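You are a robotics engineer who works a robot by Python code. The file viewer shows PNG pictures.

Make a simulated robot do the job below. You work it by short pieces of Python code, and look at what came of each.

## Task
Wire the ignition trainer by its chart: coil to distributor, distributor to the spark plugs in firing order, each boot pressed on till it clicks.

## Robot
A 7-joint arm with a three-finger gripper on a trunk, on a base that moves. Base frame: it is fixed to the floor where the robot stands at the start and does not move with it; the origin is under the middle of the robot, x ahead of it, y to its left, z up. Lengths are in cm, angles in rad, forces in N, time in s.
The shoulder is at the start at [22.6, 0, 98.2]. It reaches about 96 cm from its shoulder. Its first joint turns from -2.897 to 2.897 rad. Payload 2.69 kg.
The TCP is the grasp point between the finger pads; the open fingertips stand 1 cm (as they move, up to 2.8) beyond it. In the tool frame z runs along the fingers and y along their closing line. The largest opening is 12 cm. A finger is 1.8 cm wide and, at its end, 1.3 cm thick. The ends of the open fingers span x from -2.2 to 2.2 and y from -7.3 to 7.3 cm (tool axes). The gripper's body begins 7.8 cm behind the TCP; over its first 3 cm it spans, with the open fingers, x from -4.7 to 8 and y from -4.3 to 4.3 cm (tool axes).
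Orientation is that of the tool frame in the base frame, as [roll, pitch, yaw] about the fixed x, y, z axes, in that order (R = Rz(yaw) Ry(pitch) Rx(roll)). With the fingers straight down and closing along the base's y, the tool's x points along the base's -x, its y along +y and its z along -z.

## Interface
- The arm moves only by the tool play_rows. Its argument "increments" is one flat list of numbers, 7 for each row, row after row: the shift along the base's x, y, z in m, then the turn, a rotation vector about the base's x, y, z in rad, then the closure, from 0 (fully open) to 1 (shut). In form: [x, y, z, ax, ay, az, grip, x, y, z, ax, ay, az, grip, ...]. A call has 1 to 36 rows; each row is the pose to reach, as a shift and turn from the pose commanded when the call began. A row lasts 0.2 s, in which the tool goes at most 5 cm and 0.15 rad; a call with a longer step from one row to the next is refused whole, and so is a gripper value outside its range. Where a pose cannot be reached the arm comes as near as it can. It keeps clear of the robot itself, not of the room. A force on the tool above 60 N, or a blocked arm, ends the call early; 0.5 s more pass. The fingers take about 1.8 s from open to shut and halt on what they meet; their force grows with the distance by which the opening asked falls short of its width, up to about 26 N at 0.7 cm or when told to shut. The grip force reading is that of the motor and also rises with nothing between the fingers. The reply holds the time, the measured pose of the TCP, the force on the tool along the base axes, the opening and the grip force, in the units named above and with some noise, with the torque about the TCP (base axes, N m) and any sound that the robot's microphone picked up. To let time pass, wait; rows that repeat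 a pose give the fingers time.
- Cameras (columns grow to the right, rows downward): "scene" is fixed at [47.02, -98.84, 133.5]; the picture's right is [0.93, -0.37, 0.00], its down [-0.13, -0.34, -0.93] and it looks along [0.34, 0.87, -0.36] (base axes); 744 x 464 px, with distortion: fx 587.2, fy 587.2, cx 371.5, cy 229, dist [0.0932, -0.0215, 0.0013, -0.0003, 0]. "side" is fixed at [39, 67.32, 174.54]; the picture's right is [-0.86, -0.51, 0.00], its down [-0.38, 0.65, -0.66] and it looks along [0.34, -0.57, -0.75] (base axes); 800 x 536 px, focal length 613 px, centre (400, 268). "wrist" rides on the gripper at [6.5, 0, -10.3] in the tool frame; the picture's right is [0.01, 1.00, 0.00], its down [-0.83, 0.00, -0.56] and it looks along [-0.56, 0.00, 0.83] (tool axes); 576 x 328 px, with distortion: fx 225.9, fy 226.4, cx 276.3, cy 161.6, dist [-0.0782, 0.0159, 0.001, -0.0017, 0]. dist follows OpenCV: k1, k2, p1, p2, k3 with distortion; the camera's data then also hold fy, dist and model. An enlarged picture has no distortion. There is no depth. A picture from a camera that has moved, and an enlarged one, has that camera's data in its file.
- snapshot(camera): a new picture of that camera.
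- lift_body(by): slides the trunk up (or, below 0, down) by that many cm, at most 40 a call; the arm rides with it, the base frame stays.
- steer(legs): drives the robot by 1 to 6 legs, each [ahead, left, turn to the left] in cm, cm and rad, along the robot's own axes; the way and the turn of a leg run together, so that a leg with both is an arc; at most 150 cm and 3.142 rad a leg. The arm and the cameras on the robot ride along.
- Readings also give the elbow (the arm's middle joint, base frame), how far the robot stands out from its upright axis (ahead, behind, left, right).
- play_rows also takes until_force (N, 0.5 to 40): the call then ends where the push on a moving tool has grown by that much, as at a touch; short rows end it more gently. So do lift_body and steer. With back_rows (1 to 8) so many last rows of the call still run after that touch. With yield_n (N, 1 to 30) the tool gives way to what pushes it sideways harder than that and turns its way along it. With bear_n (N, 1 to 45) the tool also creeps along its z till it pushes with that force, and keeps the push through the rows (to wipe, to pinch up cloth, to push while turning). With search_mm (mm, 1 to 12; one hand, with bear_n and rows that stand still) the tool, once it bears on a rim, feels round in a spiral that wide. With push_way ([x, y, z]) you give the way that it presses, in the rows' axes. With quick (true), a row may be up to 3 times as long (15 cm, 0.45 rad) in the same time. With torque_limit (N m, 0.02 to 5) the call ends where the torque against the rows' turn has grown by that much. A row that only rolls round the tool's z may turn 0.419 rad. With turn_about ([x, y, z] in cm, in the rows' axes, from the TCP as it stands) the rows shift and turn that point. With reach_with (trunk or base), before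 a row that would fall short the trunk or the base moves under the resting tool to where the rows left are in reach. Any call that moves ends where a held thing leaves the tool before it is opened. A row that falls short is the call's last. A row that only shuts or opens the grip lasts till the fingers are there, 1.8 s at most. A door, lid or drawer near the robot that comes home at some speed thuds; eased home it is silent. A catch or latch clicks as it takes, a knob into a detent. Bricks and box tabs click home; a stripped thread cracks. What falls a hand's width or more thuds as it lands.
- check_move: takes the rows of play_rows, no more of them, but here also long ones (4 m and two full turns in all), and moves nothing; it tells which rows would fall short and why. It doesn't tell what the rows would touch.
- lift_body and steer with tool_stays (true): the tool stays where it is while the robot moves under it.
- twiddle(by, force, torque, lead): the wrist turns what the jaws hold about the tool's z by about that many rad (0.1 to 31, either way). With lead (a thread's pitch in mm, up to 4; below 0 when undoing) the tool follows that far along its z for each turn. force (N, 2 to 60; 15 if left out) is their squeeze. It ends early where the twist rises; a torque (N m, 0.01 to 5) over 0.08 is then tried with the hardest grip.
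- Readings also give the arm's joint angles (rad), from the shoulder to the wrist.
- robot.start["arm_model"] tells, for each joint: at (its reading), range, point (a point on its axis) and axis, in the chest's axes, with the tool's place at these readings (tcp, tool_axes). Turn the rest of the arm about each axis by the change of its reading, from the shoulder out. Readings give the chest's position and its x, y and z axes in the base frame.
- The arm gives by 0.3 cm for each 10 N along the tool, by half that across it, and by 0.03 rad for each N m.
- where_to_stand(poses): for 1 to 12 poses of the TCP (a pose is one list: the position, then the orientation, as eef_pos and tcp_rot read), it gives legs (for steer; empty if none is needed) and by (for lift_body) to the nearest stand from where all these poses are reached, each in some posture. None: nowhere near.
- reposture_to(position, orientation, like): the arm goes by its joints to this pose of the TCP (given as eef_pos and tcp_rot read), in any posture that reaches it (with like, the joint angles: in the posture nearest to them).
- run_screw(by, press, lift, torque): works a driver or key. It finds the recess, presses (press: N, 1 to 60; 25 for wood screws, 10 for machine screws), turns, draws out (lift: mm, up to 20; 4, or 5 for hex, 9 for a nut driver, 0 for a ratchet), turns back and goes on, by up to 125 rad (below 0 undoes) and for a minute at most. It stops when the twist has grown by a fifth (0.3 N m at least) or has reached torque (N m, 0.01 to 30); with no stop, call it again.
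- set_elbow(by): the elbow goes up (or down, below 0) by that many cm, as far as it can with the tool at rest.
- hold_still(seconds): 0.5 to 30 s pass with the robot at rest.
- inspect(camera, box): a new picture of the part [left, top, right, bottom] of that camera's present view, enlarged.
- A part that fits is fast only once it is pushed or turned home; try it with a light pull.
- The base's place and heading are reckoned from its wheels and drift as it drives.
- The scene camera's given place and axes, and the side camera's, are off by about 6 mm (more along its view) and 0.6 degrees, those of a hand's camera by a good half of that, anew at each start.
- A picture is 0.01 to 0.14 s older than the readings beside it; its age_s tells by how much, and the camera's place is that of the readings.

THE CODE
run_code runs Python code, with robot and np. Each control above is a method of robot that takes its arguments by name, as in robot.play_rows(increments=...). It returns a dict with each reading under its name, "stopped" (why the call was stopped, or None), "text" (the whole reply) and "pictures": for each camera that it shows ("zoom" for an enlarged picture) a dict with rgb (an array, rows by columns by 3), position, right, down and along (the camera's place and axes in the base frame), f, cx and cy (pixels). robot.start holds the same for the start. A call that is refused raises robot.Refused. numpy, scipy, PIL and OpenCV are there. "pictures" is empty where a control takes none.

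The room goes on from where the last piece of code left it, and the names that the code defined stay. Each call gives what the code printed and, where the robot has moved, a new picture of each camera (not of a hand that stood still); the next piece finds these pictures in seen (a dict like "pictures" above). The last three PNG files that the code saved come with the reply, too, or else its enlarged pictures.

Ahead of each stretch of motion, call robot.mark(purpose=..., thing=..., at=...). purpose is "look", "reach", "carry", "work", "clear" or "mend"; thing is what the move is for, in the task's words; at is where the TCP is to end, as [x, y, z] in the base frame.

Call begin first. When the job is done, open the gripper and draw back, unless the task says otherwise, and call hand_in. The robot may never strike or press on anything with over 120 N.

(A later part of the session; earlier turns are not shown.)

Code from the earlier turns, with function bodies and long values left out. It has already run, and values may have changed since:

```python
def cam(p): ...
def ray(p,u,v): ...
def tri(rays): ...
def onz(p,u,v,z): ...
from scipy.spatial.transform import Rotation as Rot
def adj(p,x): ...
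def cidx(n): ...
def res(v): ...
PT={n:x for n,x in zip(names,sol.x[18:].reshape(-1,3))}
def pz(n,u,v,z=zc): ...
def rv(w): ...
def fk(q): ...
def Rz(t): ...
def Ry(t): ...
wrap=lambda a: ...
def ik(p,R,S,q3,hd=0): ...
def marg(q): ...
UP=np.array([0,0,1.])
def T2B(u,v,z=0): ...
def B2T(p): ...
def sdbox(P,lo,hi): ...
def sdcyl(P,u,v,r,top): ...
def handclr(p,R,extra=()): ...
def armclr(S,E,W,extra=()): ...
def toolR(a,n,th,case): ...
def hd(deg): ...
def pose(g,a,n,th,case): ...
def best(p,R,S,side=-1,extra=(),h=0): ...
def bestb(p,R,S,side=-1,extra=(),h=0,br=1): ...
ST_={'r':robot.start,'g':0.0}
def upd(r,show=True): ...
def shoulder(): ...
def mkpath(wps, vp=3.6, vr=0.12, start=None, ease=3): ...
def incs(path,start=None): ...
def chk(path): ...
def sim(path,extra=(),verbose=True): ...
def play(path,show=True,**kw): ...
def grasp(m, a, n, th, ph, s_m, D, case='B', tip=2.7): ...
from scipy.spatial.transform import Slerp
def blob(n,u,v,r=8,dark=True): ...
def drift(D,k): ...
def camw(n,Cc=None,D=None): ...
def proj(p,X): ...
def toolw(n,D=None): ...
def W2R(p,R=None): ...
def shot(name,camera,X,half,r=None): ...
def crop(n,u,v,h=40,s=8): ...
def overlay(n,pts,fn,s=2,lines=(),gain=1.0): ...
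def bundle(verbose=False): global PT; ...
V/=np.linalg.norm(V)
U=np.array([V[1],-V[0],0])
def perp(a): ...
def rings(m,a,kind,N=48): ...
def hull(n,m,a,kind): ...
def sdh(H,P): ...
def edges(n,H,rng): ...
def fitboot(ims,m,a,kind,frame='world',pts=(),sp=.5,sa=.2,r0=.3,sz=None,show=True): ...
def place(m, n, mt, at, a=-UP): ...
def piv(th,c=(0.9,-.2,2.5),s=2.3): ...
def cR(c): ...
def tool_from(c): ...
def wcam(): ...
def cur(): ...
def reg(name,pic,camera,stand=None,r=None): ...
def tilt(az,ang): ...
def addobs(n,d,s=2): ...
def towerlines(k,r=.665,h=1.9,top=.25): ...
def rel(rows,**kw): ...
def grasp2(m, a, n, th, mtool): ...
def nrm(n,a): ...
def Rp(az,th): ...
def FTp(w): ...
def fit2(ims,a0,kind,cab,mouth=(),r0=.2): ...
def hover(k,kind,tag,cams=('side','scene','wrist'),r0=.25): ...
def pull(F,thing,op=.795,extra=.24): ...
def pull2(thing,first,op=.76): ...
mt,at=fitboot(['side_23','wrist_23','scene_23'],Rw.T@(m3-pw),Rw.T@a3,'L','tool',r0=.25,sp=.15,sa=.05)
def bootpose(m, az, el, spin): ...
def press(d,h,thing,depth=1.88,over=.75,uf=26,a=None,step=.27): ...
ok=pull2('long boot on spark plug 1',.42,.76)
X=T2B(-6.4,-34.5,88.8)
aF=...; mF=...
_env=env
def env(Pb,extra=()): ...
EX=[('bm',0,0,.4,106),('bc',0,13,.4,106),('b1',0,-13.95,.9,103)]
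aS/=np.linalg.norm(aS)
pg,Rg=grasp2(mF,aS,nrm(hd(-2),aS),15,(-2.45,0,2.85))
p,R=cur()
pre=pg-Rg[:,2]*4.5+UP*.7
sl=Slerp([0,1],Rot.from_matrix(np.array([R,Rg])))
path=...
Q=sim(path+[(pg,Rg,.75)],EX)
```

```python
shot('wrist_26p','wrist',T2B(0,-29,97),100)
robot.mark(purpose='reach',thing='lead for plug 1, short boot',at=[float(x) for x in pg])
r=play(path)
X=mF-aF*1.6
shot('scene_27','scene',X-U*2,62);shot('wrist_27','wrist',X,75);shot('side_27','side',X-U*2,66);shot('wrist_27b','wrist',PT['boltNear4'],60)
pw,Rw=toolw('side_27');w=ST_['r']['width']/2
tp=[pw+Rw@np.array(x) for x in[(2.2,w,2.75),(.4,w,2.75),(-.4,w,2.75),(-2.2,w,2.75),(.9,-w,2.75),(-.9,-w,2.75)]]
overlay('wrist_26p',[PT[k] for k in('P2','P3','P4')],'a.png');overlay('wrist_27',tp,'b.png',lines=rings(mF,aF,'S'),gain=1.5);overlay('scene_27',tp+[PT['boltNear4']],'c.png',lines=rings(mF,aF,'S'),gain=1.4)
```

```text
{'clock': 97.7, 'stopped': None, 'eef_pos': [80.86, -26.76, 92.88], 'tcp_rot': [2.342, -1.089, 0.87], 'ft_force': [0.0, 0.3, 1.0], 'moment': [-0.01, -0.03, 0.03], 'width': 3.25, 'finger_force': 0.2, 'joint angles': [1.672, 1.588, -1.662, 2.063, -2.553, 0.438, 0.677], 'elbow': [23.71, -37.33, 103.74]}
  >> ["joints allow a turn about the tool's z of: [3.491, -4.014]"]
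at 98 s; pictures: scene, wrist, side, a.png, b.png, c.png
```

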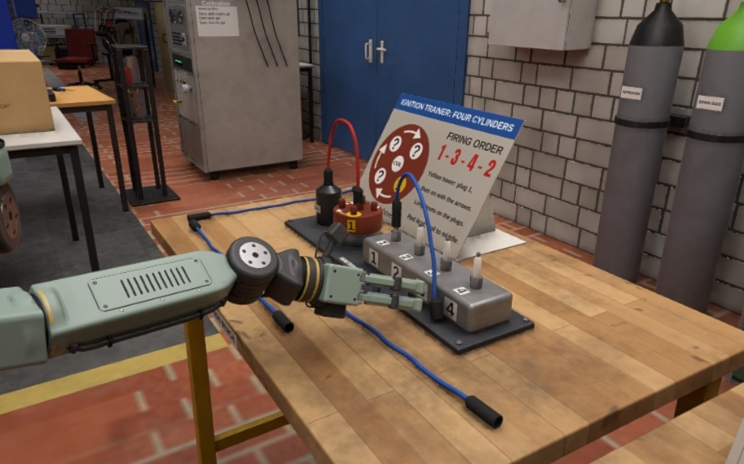

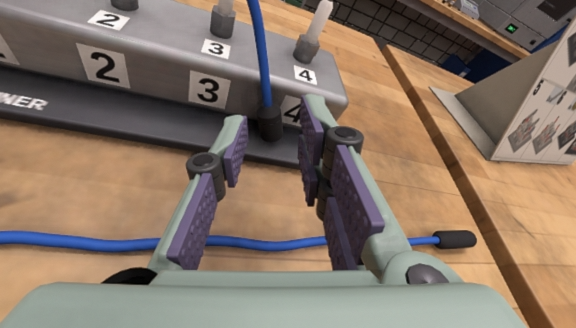

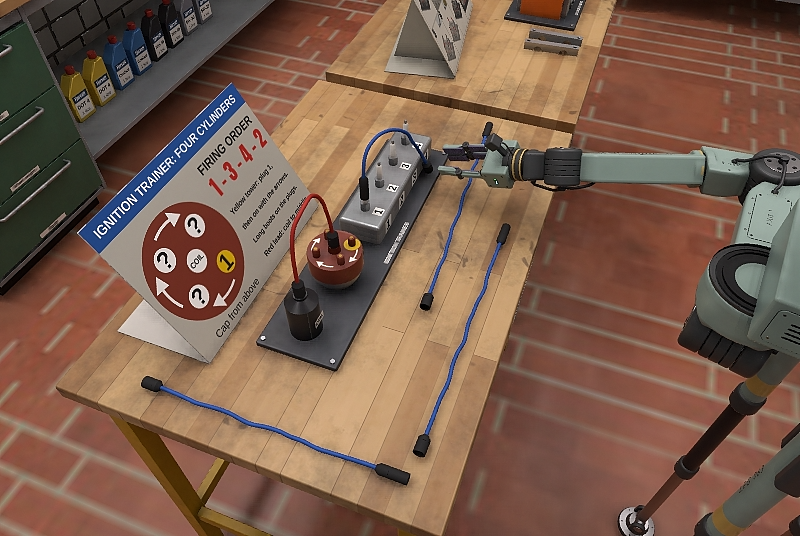

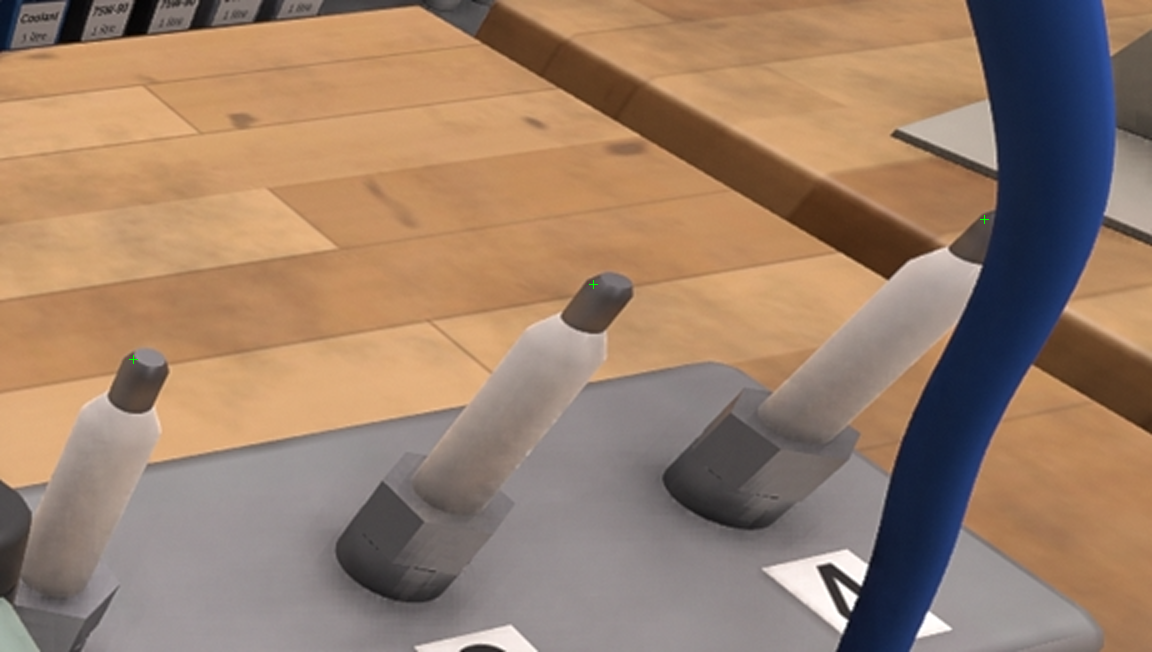

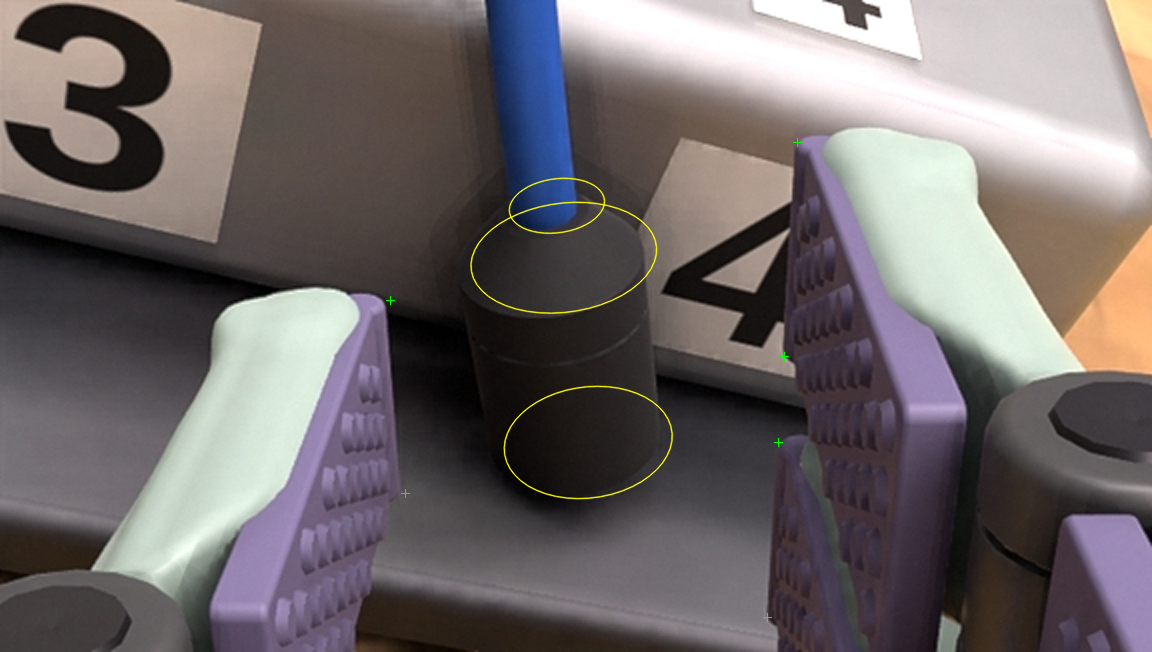

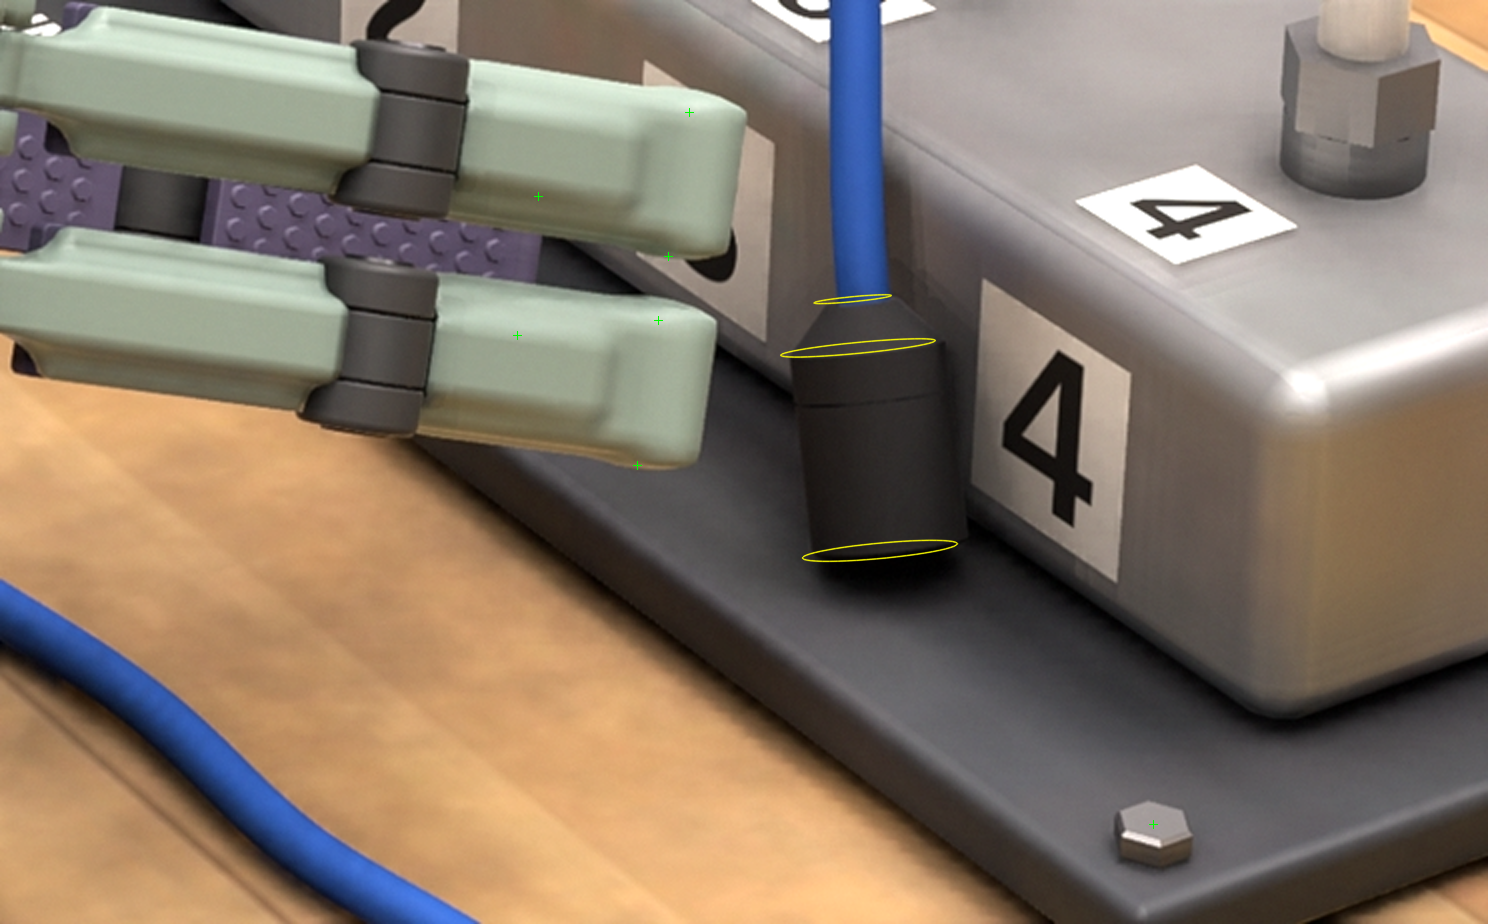

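```python
addobs('wrist_26p',dict(P2=(149,357),P3=(612,281)))
bundle()
h2=lambda u,v:((u+.5)/2-.5,(v+.5)/2-.5)
mF,aF=fitboot([],mF,aF,'S',pts=[('scene_27',3.2,*h2(862,297)),('scene_27',0,*h2(890,548)),('scene_27',2.62,*h2(867,348)),('wrist_27',3.2,*h2(546,207)),('wrist_27',2.62,*h2(552,260)),('wrist_27',0,*h2(575,443))],show=False)
print(B2T(mF),aF@U,aF@V)
aS=aF*.88-UP*.12;aS/=np.linalg.norm(aS)
pg,Rg=grasp2(mF,aS,nrm(hd(-2),aS),15,(-2.45,0,2.8));print(B2T(pg+FTp(3.0)@Rg.T).round(1),handclr(pg,Rg))
path=mkpath([(pg-Rg[:,2]*1.8+UP*.1,Rg,.74),(pg,Rg,.75)],vp=1.1,vr=.06,ease=2)
r=play(path+[path[-1]],until_force=5)
X=mF-aF*1.6
shot('scene_28','scene',X,62);shot('wrist_28','wrist',X,75)
pw,Rw=toolw('scene_28');print(Rw.T@(mF-pw),Rw.T@aF)
overlay('wrist_28',[],'b.png',1,lines=rings(mF,aF,'S'),gain=1.5);overlay('scene_28',[],'c.png',1,lines=rings(mF,aF,'S'),gain=1.4)
```

```text
cost 17.6 C [[0.432, 0.586, -0.144, -0.001, -0.008, -0.009], [-0.092, 0.136, 0.488, 0.002, -0.004, -0.003], [-0.168, 0.17, 0.014, -0.001, -0.006, 0.006]] D [[0.0, 0.0, 0.0], [0.129, -0.069, -0.003], [0.034, 0.024, -0.001]] scr [  1.7    4.23 -12.74  -9.15] {'F1': [2.18, 1.93, 2.69], 'F2': [0.4, 1.94, 2.7], 'F3': [-0.42, 1.93, 2.7], 'F4': [-2.19, 1.93, 2.69], 'Th1': [0.88, -1.95, 2.69], 'Th2': [-0.84, -1.96, 2.73]}
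    wrist_t L3Lc [-0.6  1.1] [-0.11  0.2 ]
    side0 chartTL [0.5 1.3] [0.08 0.21]
    scene_p chartBR [-2.3  1.8] [-0.15  0.11]
    wrist_t L1Lm [-0.4  1.4] [-0.04  0.13]
{'coil': [85.55, 20.85, 98.25], 'T1': [85.71, 5.31, 95.99], 'Tm': [87.66, 8.07, 97.39], 'P1': [89.94, -5.71, 98.06], 'P4': [93.59, -27.98, 98.05], 'L2Sc': [57.62, 28.09, 87.02], 'R2c': [107.98, -43.17, 87.06]}
  mouth [ 87.38 -27.41  87.54] axis [-0.039 -0.411 -0.911]
[ -6.12549313 -35.01150739  87.54423146] -0.10558451067932433 -0.39877274185292133
[[ -6.1 -36.3  88.3]
 [ -6.2 -37.6  88.8]
 [ -4.6 -34.9  92.2]
 [ -4.6 -36.1  92.7]
 [ -5.6 -33.1  88.4]
 [ -5.6 -31.9  87.9]
 [ -5.  -32.5  90. ]
 [ -4.9 -31.3  89.5]] (np.float64(1.9), 'table')
{'clock': 100.6, 'stopped': "stopped in row 8: the force on the tool changed by as much as was asked; the commanded pose now lies on the row's line, as far along as the tool got", 'eef_pos': [85.06, -26.48, 90.7], 'tcp_rot': [2.274, -1.074, 0.934], 'ft_force': [-0.9, -0.4, -0.6], 'moment': [-0.02, -0.01, -0.01], 'width': 3.04, 'finger_force': 0.0, 'joint angles': [1.557, 1.51, -1.655, 1.946, -2.608, 0.461, 0.628], 'elbow': [28.03, -37.16, 100.55]}
  >> ["joints allow a turn about the tool's z of: [3.491, -4.014]", "stopped in row 8: the force on the tool changed by as much as was asked; the commanded pose now lies on the row's line, as far along as the tool got"]
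[-2.38915653 -0.00654134  2.98226709] [-0.9690046   0.04142596  0.24354462]
at 101 s; pictures: scene, wrist, side, b.png, c.png
```

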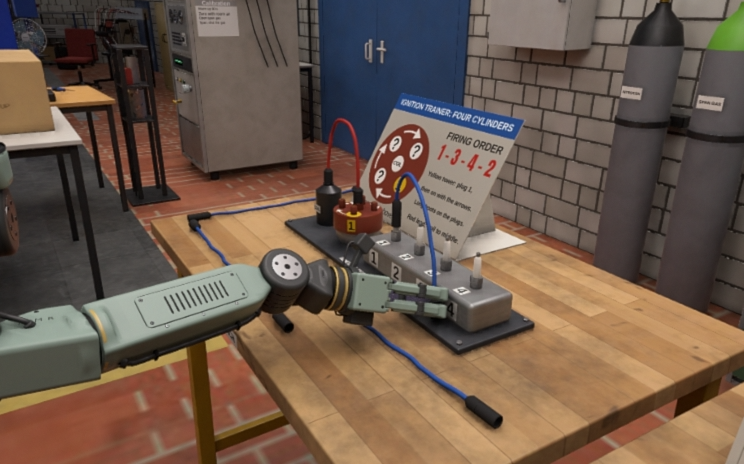

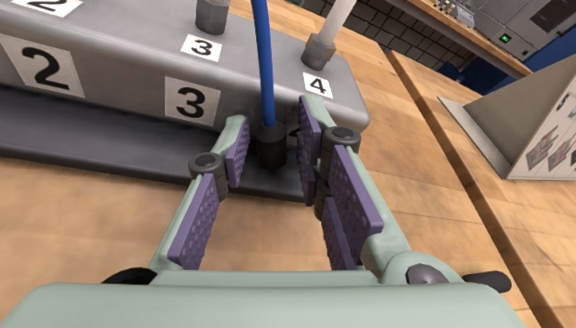

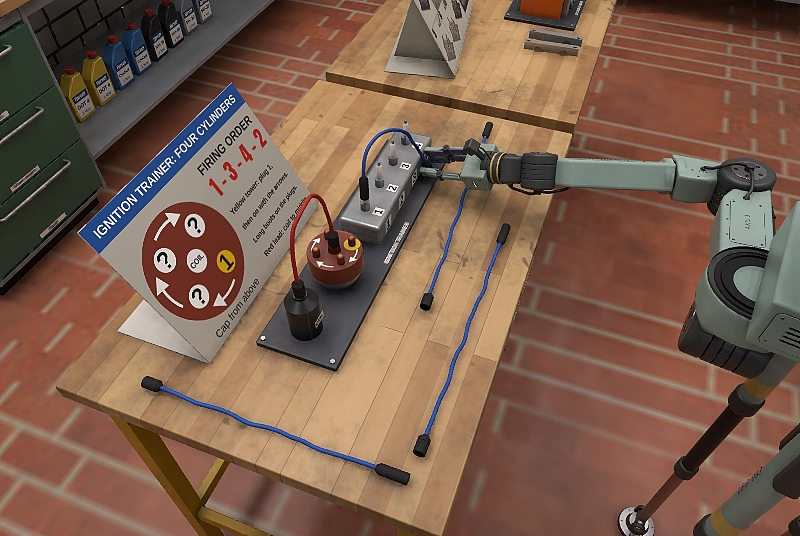

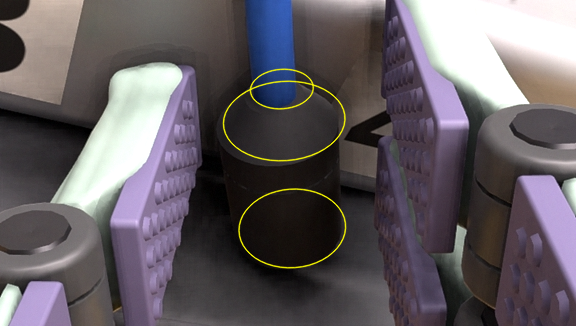

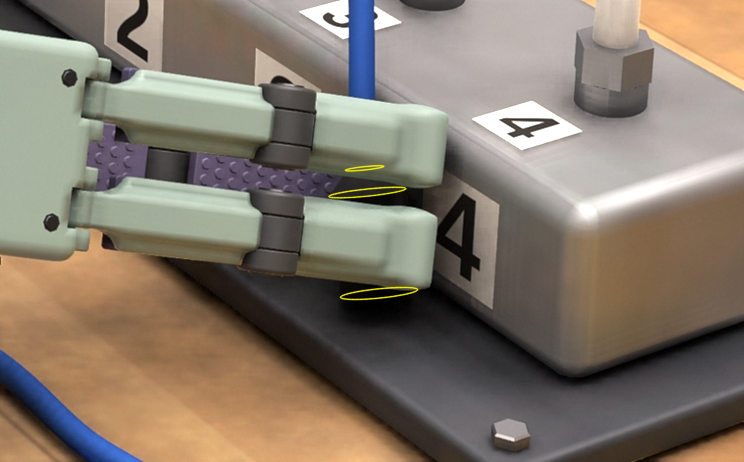

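```python
r=rel([((0,0,0),.82),((0,0,0),1),((0,0,0),1),((0,0,0),1)])
shot('scene_29','scene',X,62);shot('wrist_29','wrist',X,75);shot('side_29','side',X,66)
mt=np.array([-2.42,-.05,2.98]);at=np.array([-.97,0,.243])
W=[(T2B(-8,-34,91),tilt(72,24),0),(T2B(-11.5,-25,97.5),tilt(42,26),5),(T2B(-12.5,-14,99.5),tilt(0,26),5),(T2B(-8,-5,99),tilt(-40,14),8),(PT['T1']+UP*1.8-U*.3,tilt(-60,2),12),(PT['T1']+UP*.7,-UP,12)]
wps=[(*place(m,hd(n),mt,at,a),1) for m,a,n in W]
path=mkpath(wps,vp=2.2,vr=.09);Q=sim(path,EX);print(Q[::3].round(1));c=chk(path);print(c)
overlay('wrist_29',[],'b.png',1,gain=1.6);overlay('side_29',[],'c.png',1,gain=1.3)
```

```text
{'clock': 102.1, 'stopped': None, 'eef_pos': [85.04, -26.51, 90.75], 'tcp_rot': [2.263, -1.074, 0.937], 'ft_force': [0.7, -1.2, 2.4], 'moment': [-0.05, -0.09, -0.04], 'width': 2.02, 'finger_force': 25.7, 'joint angles': [1.559, 1.504, -1.653, 1.946, -2.615, 0.463, 0.627], 'elbow': [27.82, -36.88, 100.25]}
  >> ['mean force: [-0.24, -1.14, 1.44]', "joints allow a turn about the tool's z of: [3.491, -4.014]"]
22 rows; margin (0.18, 8) hand (np.float64(2.3), 'table', 0) arm (np.float64(7.3), 'table', 0) max dq 0.19 q end [ 1.17  1.49 -1.45  2.22 -2.61  0.77  1.08]
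[[ 1.6  1.5 -1.7  1.9 -2.6  0.5  0.6]
 [ 1.6  1.7 -1.7  2.  -2.5  0.4  0.7]
 [ 1.6  1.9 -1.6  2.1 -2.1  0.5  0.6]
 [ 1.6  2.  -1.4  2.1 -1.7  0.7  0.5]
 [ 1.5  1.9 -1.3  2.1 -1.6  0.8  0.6]
 [ 1.4  1.7 -1.3  2.2 -1.9  0.8  1. ]
 [ 1.2  1.6 -1.4  2.2 -2.4  0.8  1.1]
 [ 1.2  1.5 -1.5  2.2 -2.6  0.8  1.1]]
['every row is in reach']
at 102 s; pictures: scene, wrist, side, b.png, c.png
```

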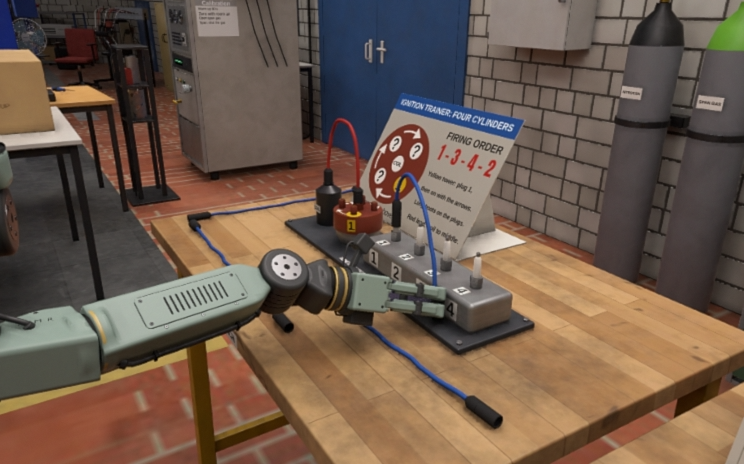

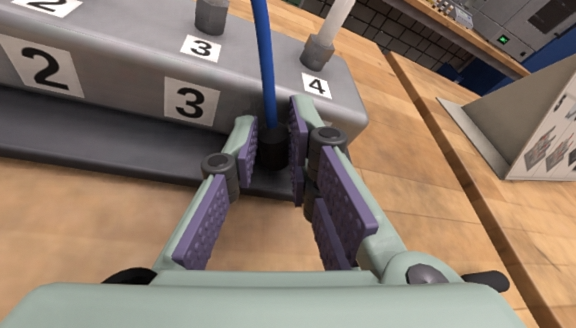

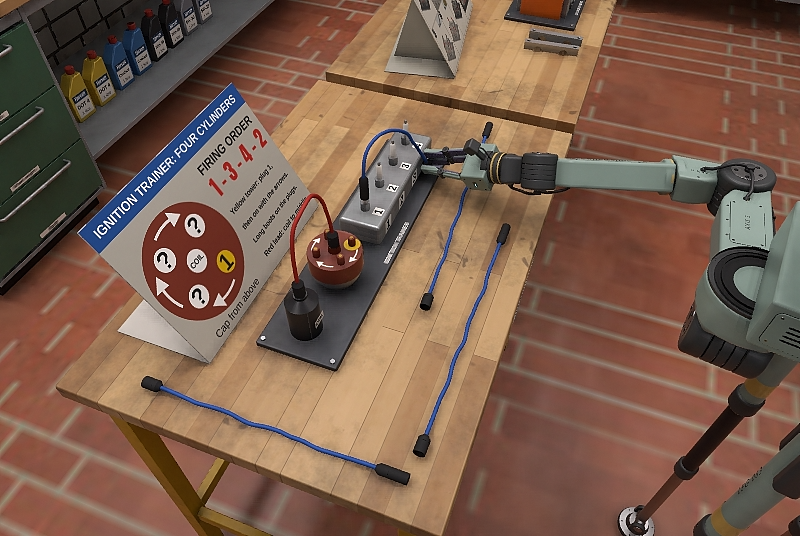

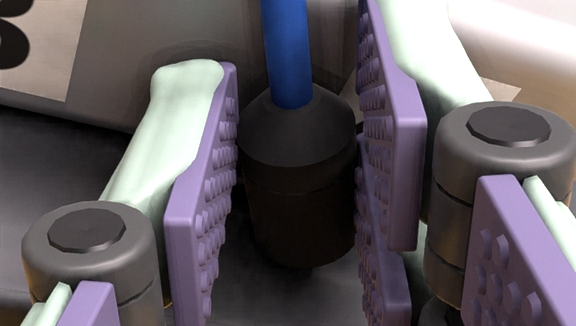

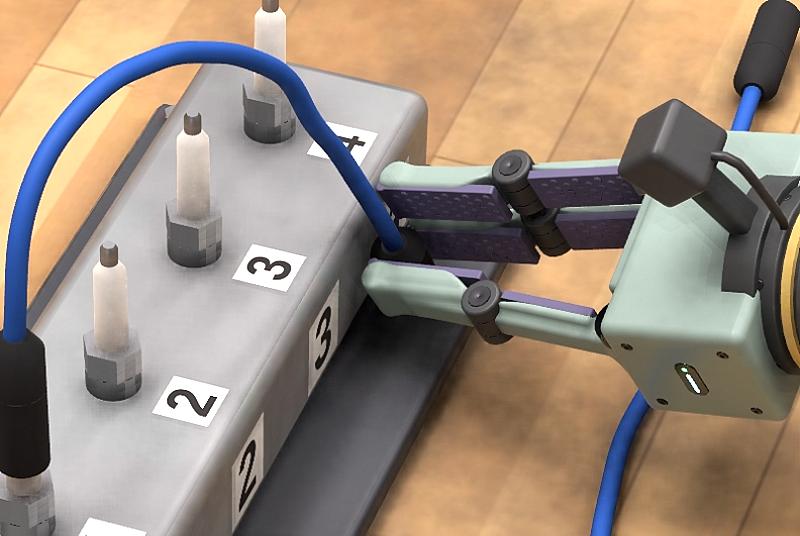

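```python
robot.mark(purpose='carry',thing='plug 1 lead to the yellow tower',at=[float(x) for x in wps[-1][0]])
r=play(path+[path[-1]]*2);m,a,mt2,at2=hover('T1','S','_30',r0=.3)
```

```text
{'clock': 107.0, 'stopped': None, 'eef_pos': [83.35, 4.46, 99.76], 'tcp_rot': [-3.115, -1.32, 0.355], 'ft_force': [-0.5, -0.1, -0.5], 'moment': [0.01, -0.01, -0.06], 'width': 2.02, 'finger_force': 25.9, 'joint angles': [1.18, 1.538, -1.48, 2.225, -2.618, 0.74, 1.138], 'elbow': [41.26, -33.17, 102.24]}
  >> ['mean force: [-0.37, 0.06, -0.54]', "joints allow a turn about the tool's z of: [2.967, -4.712]"]
   side_30 34 edge pts, rms cm 0.018
   scene_30 7 edge pts, rms cm 0.048
   wrist_30 27 edge pts, rms cm 0.041
  mouth [85.76  5.37 96.4 ] axis [ 0.034 -0.055 -0.998]
off [0.06 0.06 0.41] tool [-2.6   0.16  3.1 ] [-0.963  0.07   0.261]
at 107 s; pictures: scene, wrist, side, fit.png, a.png
```

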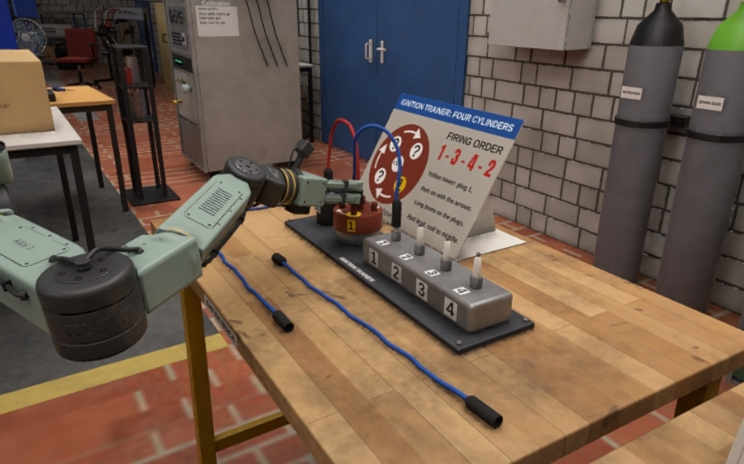

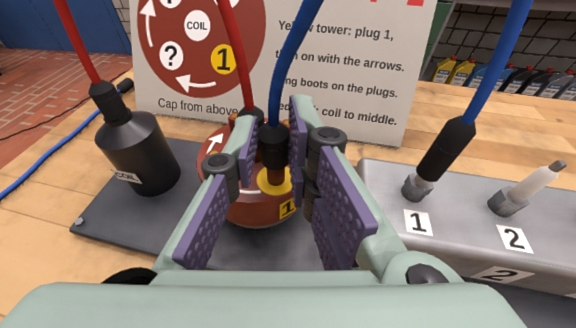

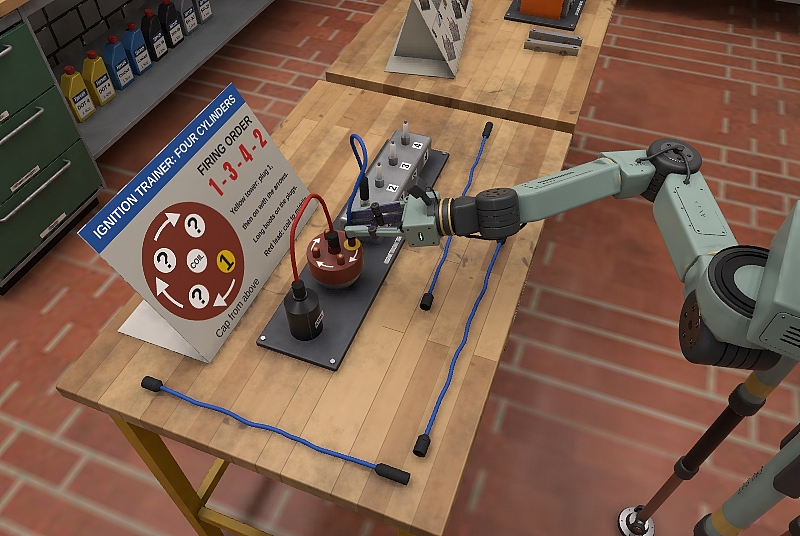

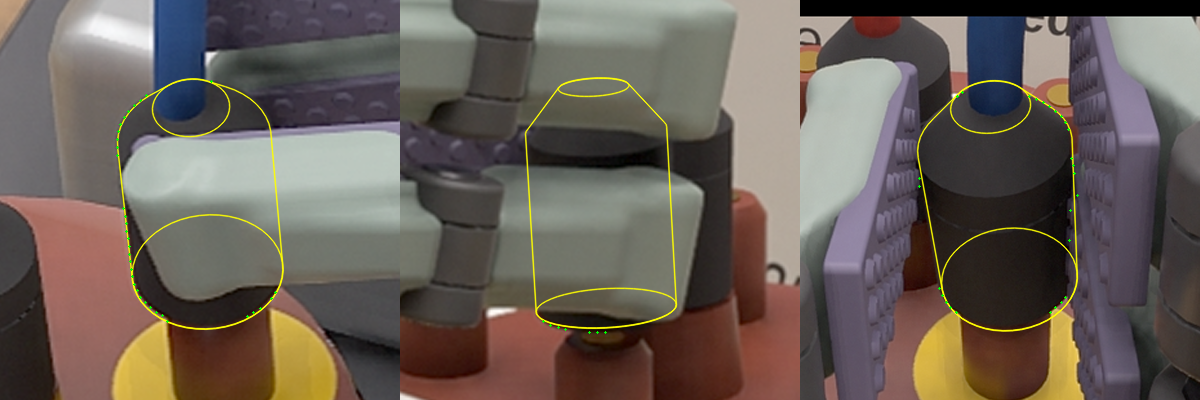

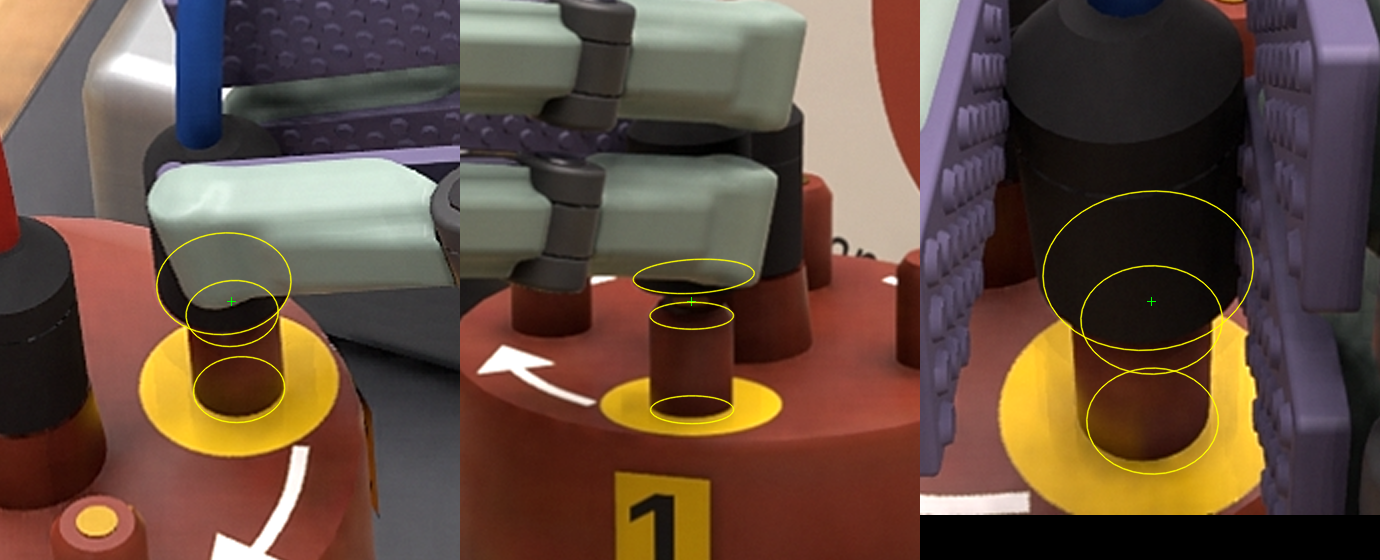

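```python
mt,at=(mt+mt2)/2,(at+at2)/2
r=press([-.05,-.02,0],.45,'press the plug 1 lead boot on the yellow tower',depth=1.87,over=1.2,uf=18,step=.24)
X=PT['T1'];shot('scene_31','scene',X,62);shot('wrist_31','wrist',X,80)
```

```text
{'clock': 110.8, 'stopped': "stopped in row 17: the force on the tool changed by as much as was asked; the commanded pose now lies on the row's line, as far along as the tool got", 'eef_pos': [83.32, 4.31, 97.38], 'tcp_rot': [-3.113, -1.343, 0.359], 'ft_force': [-2.6, 0.7, 0.9], 'moment': [0.11, -0.01, -0.02], 'width': 2.01, 'finger_force': 26.6, 'joint angles': [1.194, 1.457, -1.517, 2.232, -2.709, 0.723, 1.127], 'elbow': [40.42, -33.33, 98.71]}
  >> ["joints allow a turn about the tool's z of: [2.967, -4.363]", 'heard: snap', "stopped in row 17: the force on the tool changed by as much as was asked; the commanded pose now lies on the row's line, as far along as the tool got"]
sank 2.38 of 2.32
at 111 s; pictures: scene, wrist, side, 385_zoom.png, 388_zoom.png
```

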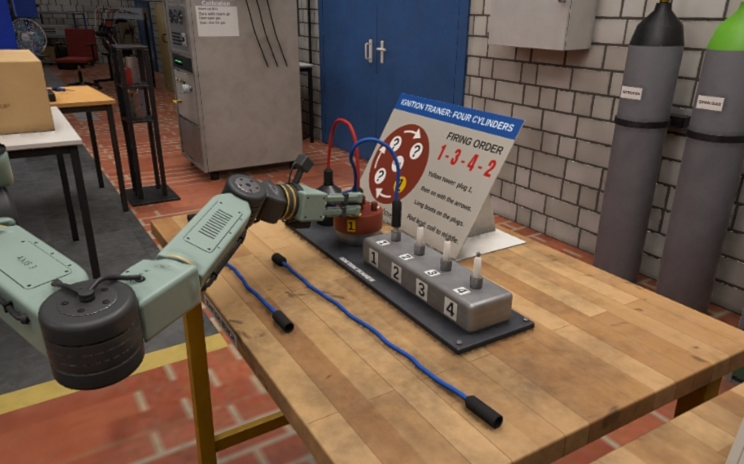

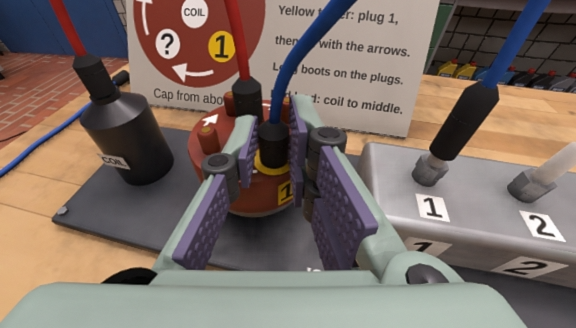

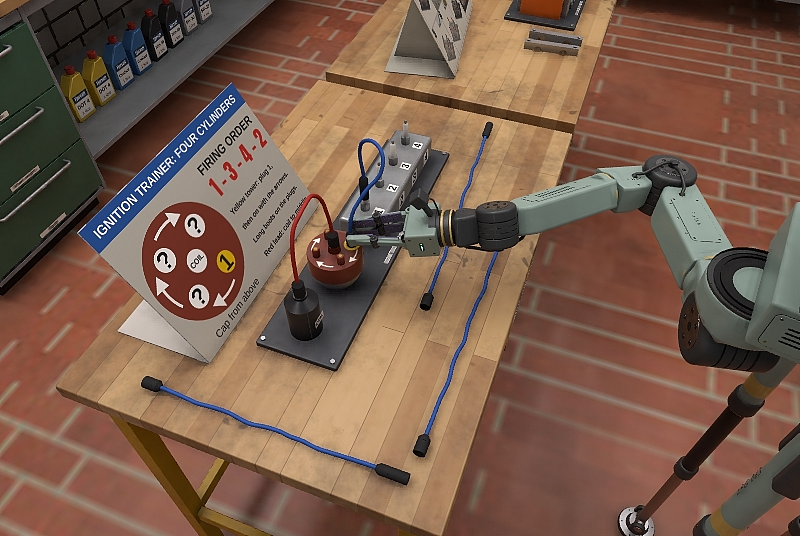

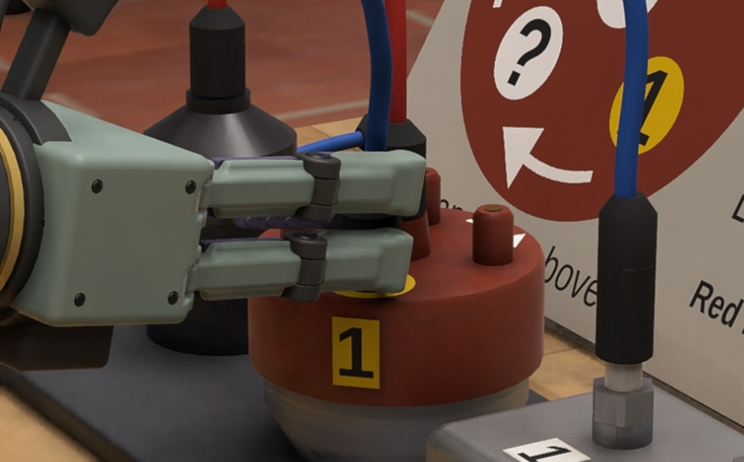

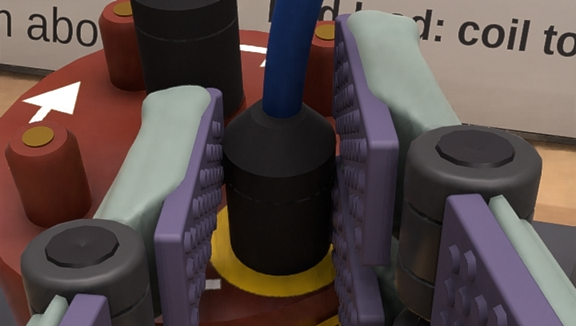

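```python
ok=pull2('plug 1 lead boot on the yellow tower',.36,.77);print(ok)
OT=PT['Tm'].copy();OT[2]=0
m2=PT['L2Sm'].copy();a2=m2-PT['L2Sc'];a2[2]=0;a2/=np.linalg.norm(a2)
K2={'L2S':grasp(m2,a2,-UP,10,5,4.5,1.05,tip=2.77),'L2Sh':(lambda x:(x[0]+UP*5,x[1]))(grasp(m2,a2,-UP,10,5,4.5,1.05,tip=2.77)),
'Tb':grasp2(PT['Tb']-UP*1.9,-UP,hd(-10),10,(-2.4,0,2.6)),
'L2L':grasp(T2B(-27,-23,86.9),hd(235),-UP,17,7,4.55,.92),'P3':grasp2(PT['P3']-UP*3,-UP,hd(5),17,(-2.3,0,3.2)),
'L4S':grasp(T2B(-17.7,1,87),hd(90),-UP,20,5,3.6,1.05),'P4':grasp2(PT['P4']-UP*3,-UP,hd(5),17,(-2.3,0,3.2)),
'Tc':grasp2(PT['Tc']-UP*1.9,-UP,hd(-118),20,(-1.9,0,3.2)),'Tc35':grasp2(PT['Tc']-UP*1.9,-UP,hd(-115),35,(-1.9,0,3.2))}
STs=((2,-1),(-8,0),(-8,15),(-5,30),(2,30),(0,42),(10,42),(15,55),(25,65),(35,75))
print(' '*5,STs)
for k,(p,R) in K2.items():
  for br in(1,-1):
    s=f'{k:5s}{br:2d}';qq=None
    for dx,dy in STs:
        b=bestb(p,R,np.array([22.6+dx,dy,103.3]),br=br,extra=EX);s+=' | '+(' -- ' if b is None else f'{b[0]:.2f}')
        if b is not None and(qq is None or b[0]>qq[0]):qq=b
    print(s,None if qq is None else qq[1].round(1),handclr(p,R,EX))
for k in('Tc','Tc35'):
    p,R=K2[k]
    for st in((10,0),(20,0),(25,10),(20,20),(20,35)):
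        b=bestb(p,R,np.array([22.6+st[0],st[1],103.3]),side=1,br=0,extra=EX);print(k,st,None if b is None else (round(b[0],2),b[1].round(1),b[2]))
```

```text
{'clock': 111.7, 'stopped': None, 'eef_pos': [83.34, 4.32, 97.4], 'tcp_rot': [-3.112, -1.333, 0.353], 'ft_force': [-5.1, -1.3, -5.4], 'moment': [-0.04, 0.15, 0.04], 'width': 2.01, 'finger_force': 25.9, 'joint angles': [1.19, 1.468, -1.513, 2.231, -2.691, 0.73, 1.126], 'elbow': [40.52, -33.26, 99.01]}
  >> ['mean force: [-4.31, -0.76, -5.36]', "joints allow a turn about the tool's z of: [2.967, -4.538]"]
{'clock': 112.6, 'stopped': None, 'eef_pos': [83.44, 4.4, 97.41], 'tcp_rot': [-3.137, -1.341, 0.383], 'ft_force': [-0.3, 0.1, -0.2], 'moment': [0.0, 0.07, 0.01], 'width': 2.74, 'finger_force': 0.0, 'joint angles': [1.187, 1.461, -1.515, 2.229, -2.705, 0.73, 1.122], 'elbow': [40.91, -33.08, 98.58]}
  >> ['mean force: [-0.03, 0.09, -0.17]', "joints allow a turn about the tool's z of: [2.967, -4.363]"]
True
      ((2, -1), (-8, 0), (-8, 15), (-5, 30), (2, 30), (0, 42), (10, 42), (15, 55), (25, 65), (35, 75))
L2S   1 | 0.11 | 0.25 | 0.37 | 0.32 | 0.31 | 0.29 | 0.20 | 0.23 | 0.30 | 0.22 [ 0.8  1.8 -1.5  1.9 -1.2  1.5  2.6] (np.float64(5.6), 'table')
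L2S  -1 | 0.41 | 0.42 | 0.37 | 0.32 | 0.31 | 0.29 | 0.20 | 0.23 | 0.30 | 0.22 [ 0.4  1.7 -1.5  1.7  1.9 -1.5 -0.4] (np.float64(5.6), 'table')
L2Sh  1 | 0.08 | 0.28 | 0.38 | 0.36 | 0.27 | 0.33 | 0.25 | 0.24 | 0.20 | 0.23 [ 0.7  1.8 -1.4  1.9 -1.2  1.6  2.6] (np.float64(10.6), 'table')
L2Sh -1 | 0.37 | 0.36 | 0.38 | 0.36 | 0.27 | 0.33 | 0.25 | 0.24 | 0.20 | 0.23 [ 0.7  1.8 -1.4  1.9  2.  -1.6 -0.6] (np.float64(10.6), 'table')
Tb    1 | 0.01 | 0.01 |  --  | 0.27 | 0.30 | 0.56 | 0.46 | 0.63 | 0.65 | 0.59 [ 2.1  1.4 -1.5  1.6 -0.5  0.6 -1.2] (np.float64(3.8), 'dist')
Tb   -1 | 0.30 | 0.59 | 0.58 | 0.62 | 0.41 | 0.57 | 0.46 | 0.51 | 0.54 | 0.26 [ 1.4  1.4 -1.5  1.9  0.4 -0.6 -2.1] (np.float64(3.8), 'dist')
L2L   1 | 0.24 | 0.27 | 0.33 | 0.38 | 0.34 | 0.42 | 0.42 | 0.49 |  --  |  --  [ 1.5  1.7 -1.5  0.7 -1.8  1.5 -1.9] (np.float64(5.5), 'table')
L2L  -1 | 0.16 | 0.27 | 0.33 | 0.38 | 0.34 | 0.42 | 0.42 | 0.49 |  --  |  --  [ 1.5  1.7 -1.5  0.7  1.3 -1.5  1.2] (np.float64(5.5), 'table')
P3    1 | 0.79 | 0.77 | 0.79 |  --  | 0.43 |  --  |  --  |  --  |  --  |  --  [ 1.   1.4 -1.   0.9 -1.3  0.8 -0.8] (np.float64(5.2), 'block')
P3   -1 | 0.32 | 0.29 | 0.69 |  --  | 0.43 |  --  |  --  |  --  |  --  |  --  [ 1.1  1.4 -1.2  0.9  2.  -0.7  2.3] (np.float64(5.2), 'block')
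L4S   1 | 0.42 | 0.43 | 0.38 | 0.33 | 0.35 | 0.27 | 0.27 | 0.23 |  --  |  --  [ 0.8  1.7 -1.5  1.4 -1.1  1.6  2.1] (np.float64(5.6), 'table')
L4S  -1 | 0.42 | 0.43 | 0.38 | 0.33 | 0.35 | 0.27 | 0.27 | 0.23 |  --  |  --  [ 0.8  1.7 -1.5  1.4  2.  -1.6 -1.1] (np.float64(5.6), 'table')
P4    1 | 0.77 | 0.79 |  --  |  --  |  --  |  --  |  --  |  --  |  --  |  --  [ 1.1  1.4 -1.2  1.1 -1.4  0.6 -0.5] (np.float64(5.2), 'block')
P4   -1 | 0.34 | 0.49 |  --  |  --  |  --  |  --  |  --  |  --  |  --  |  --  [ 1.1  1.6 -1.5  1.1  2.1 -0.4  2.5] (np.float64(5.2), 'block')
Tc    1 |  --  |  --  |  --  |  --  |  --  |  --  | 0.11 | 0.16 | 0.17 | 0.21 [ 1.5  1.8 -1.8  1.5 -2.5  1.7  1.9] (np.float64(1.3), 'coil')
Tc   -1 |  --  |  --  |  --  |  --  |  --  |  --  | 0.11 | 0.16 | 0.17 | 0.21 [ 1.5  1.8 -1.8  1.5  0.7 -1.7 -1.3] (np.float64(1.3), 'coil')
Tc35  1 |  --  |  --  |  --  |  --  | 0.13 |  --  | 0.14 | 0.19 | 0.23 | 0.35 [ 1.6  1.8 -1.7  1.5 -2.3  1.6  1.7] (np.float64(1.3), 'coil')
Tc35 -1 |  --  |  --  |  --  |  --  | 0.13 |  --  | 0.14 | 0.19 | 0.23 | 0.35 [ 1.6  1.8 -1.7  1.5  0.9 -1.6 -1.5] (np.float64(1.3), 'coil')
Tc (10, 0) None
Tc (20, 0) (np.float64(0.18), array([-1.1,  1.8,  2. ,  1.1,  0. ,  1.8,  1.9]), (np.float64(3.1), 'chart'))
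Tc (25, 10) (np.float64(0.21), array([-1.2,  1.4,  1.4,  1.6, -2.6, -1.6, -1.8]), (np.float64(3.1), 'chart'))
Tc (20, 20) (np.float64(0.21), array([-1. ,  1.4,  1.4,  1.5, -2.6, -1.5, -1.8]), (np.float64(3.1), 'chart'))
Tc (20, 35) (np.float64(0.21), array([-0.7,  1.3,  1.2,  1.6, -2.3, -1.3, -2.1]), (np.float64(3.1), 'chart'))
Tc35 (10, 0) (np.float64(0.13), array([-0.7,  1.9,  2.3,  0.7, -0. ,  1.9,  2. ]), (np.float64(3.6), 'bc'))
Tc35 (20, 0) (np.float64(0.31), array([-1.2,  1.8,  1.7,  1.3,  0.4,  1.7,  1.7]), (np.float64(6.1), 'bc'))
Tc35 (25, 10) (np.float64(0.46), array([-1.3,  1.5,  1.4,  1.7,  0.6,  1.6,  1.3]), (np.float64(7.8), 'bc'))
Tc35 (20, 20) (np.float64(0.55), array([-1. ,  1.5,  1.4,  1.6,  0.7,  1.4,  1.2]), (np.float64(8.3), 'chart'))
Tc35 (20, 35) (np.float64(0.55), array([-0.7,  1.4,  1.2,  1.7, -2.2, -1.3, -2.3]), (np.float64(8.3), 'chart'))
at 113 s; pictures: scene, wrist, side
```

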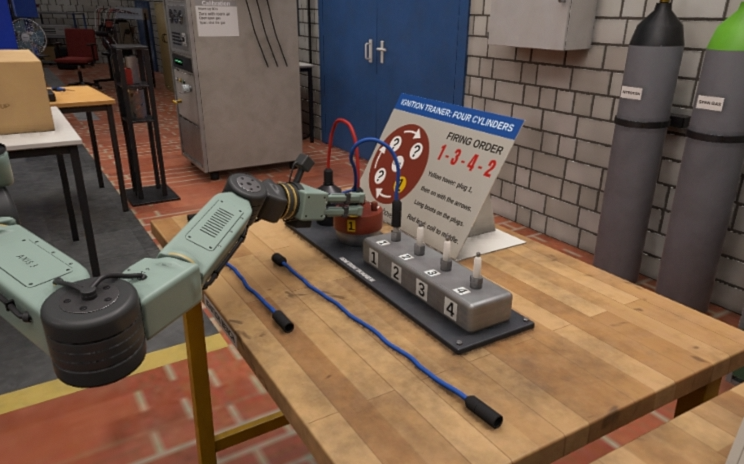

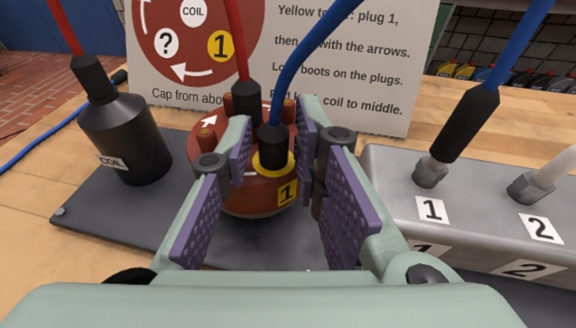

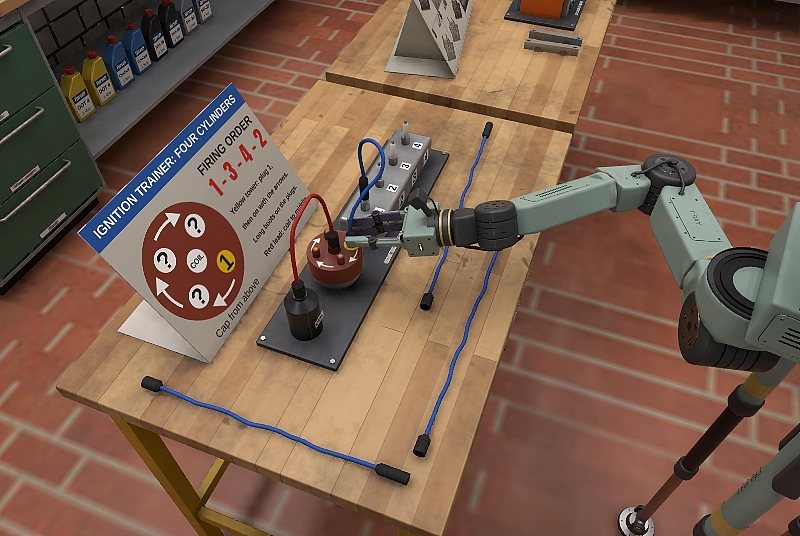

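```python
EX=[('bm',0,0,.4,108),('bc',0,13,.4,108),('b1',0,-13.95,.9,108),('t1',-2.4,-2.4,1.0,97.4),('t1c',-3,-3,.5,108)]
def sim2(path,S,q,extra=()):
    keep=ST_['r'];r=dict(keep);r['joint angles']=list(q);r['chest position']=list(np.array(S)-np.array([10,0,0]));ST_['r']=r
    try:return sim(path,extra)
    finally:ST_['r']=keep
pg,Rg=W2R(*grasp(m2,a2,-UP,10,5,4.5,1.05,tip=2.77))
mv=np.array([-2.,27,0])
p,R=cur();tgt=pg+UP*5.5-mv;sl=Slerp([0,1],Rot.from_matrix(np.array([R,Rg])))
path=mkpath([(p-R[:,2]*4+UP*.6,R@Ry(-.06),.75),(np.array([70,3.5,98.5]),sl(.42).as_matrix(),.74),(tgt,Rg,.74)],vp=3,vr=.125)
Q=sim(path,EX);print(Q[::3].round(1));print(chk(path))
S,h=shoulder()
mt=np.array([-2.33,-.05,2.65]);at=np.array([-.985,0,.174])
for nf in(-10,):
    sp=nf+360-225
    W=[(m2+UP*3+U*.7,268,3,3),(T2B(-17,18,95),255,22,45),(T2B(-9,8,99),238,48,sp-22),(T2B(-4,3.5,98.6),225,74,sp),(PT['Tb']+UP*.7,225,90,sp)]
    wps=[(*bootpose(*w),1) for w in W]
    pa=mkpath(wps,vp=2.2,vr=.1,start=(pg,Rg));Q2=sim2(pa,S+mv,Q[-1],EX);print(Q2[::4].round(1))
```

```text
23 rows; margin (0.1, 6) hand (np.float64(4.7), 't1c', 0) arm (np.float64(11.4), 'table', 0) max dq 0.14 q end [ 1.07  1.61 -1.16  2.13 -1.13  1.79  2.58]
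[[ 1.2  1.5 -1.5  2.2 -2.7  0.7  1.1]
 [ 1.3  1.6 -1.4  2.4 -2.4  0.9  1.1]
 [ 1.2  1.5 -1.3  2.5 -2.3  1.3  1.4]
 [ 1.   1.6 -1.2  2.4 -2.   1.6  1.7]
 [ 1.   1.8 -1.2  2.3 -1.7  1.6  2. ]
 [ 1.   1.8 -1.2  2.3 -1.4  1.6  2.2]
 [ 1.   1.7 -1.2  2.2 -1.2  1.7  2.4]
 [ 1.1  1.6 -1.2  2.1 -1.1  1.8  2.6]]
['every row is in reach']
31 rows; margin (-0.27, 19) hand (np.float64(5.0), 't1c', 30) arm (np.float64(7.1), 'table', 25) max dq 0.48 q end [ 1.41  1.17 -1.32  2.15 -2.68  0.87  0.81]
[[ 1.1  1.5 -1.3  2.2 -1.3  1.7  2.6]
 [ 1.2  1.7 -1.2  2.3 -1.4  1.6  2.7]
 [ 1.3  1.7 -1.2  2.4 -1.7  1.6  2.6]
 [ 1.4  1.9 -1.3  2.5 -2.1  1.4  2.7]
 [ 1.5  1.8 -1.5  2.6 -2.7  1.3  2.7]
 [ 1.6  1.2 -1.5  2.5 -3.1  1.   1.9]
 [ 1.6  1.2 -1.5  2.3 -3.1  0.7  1.5]
 [ 1.4  1.1 -1.3  2.2 -2.7  0.8  0.9]]
at 113 s; pictures: scene, wrist, side
```

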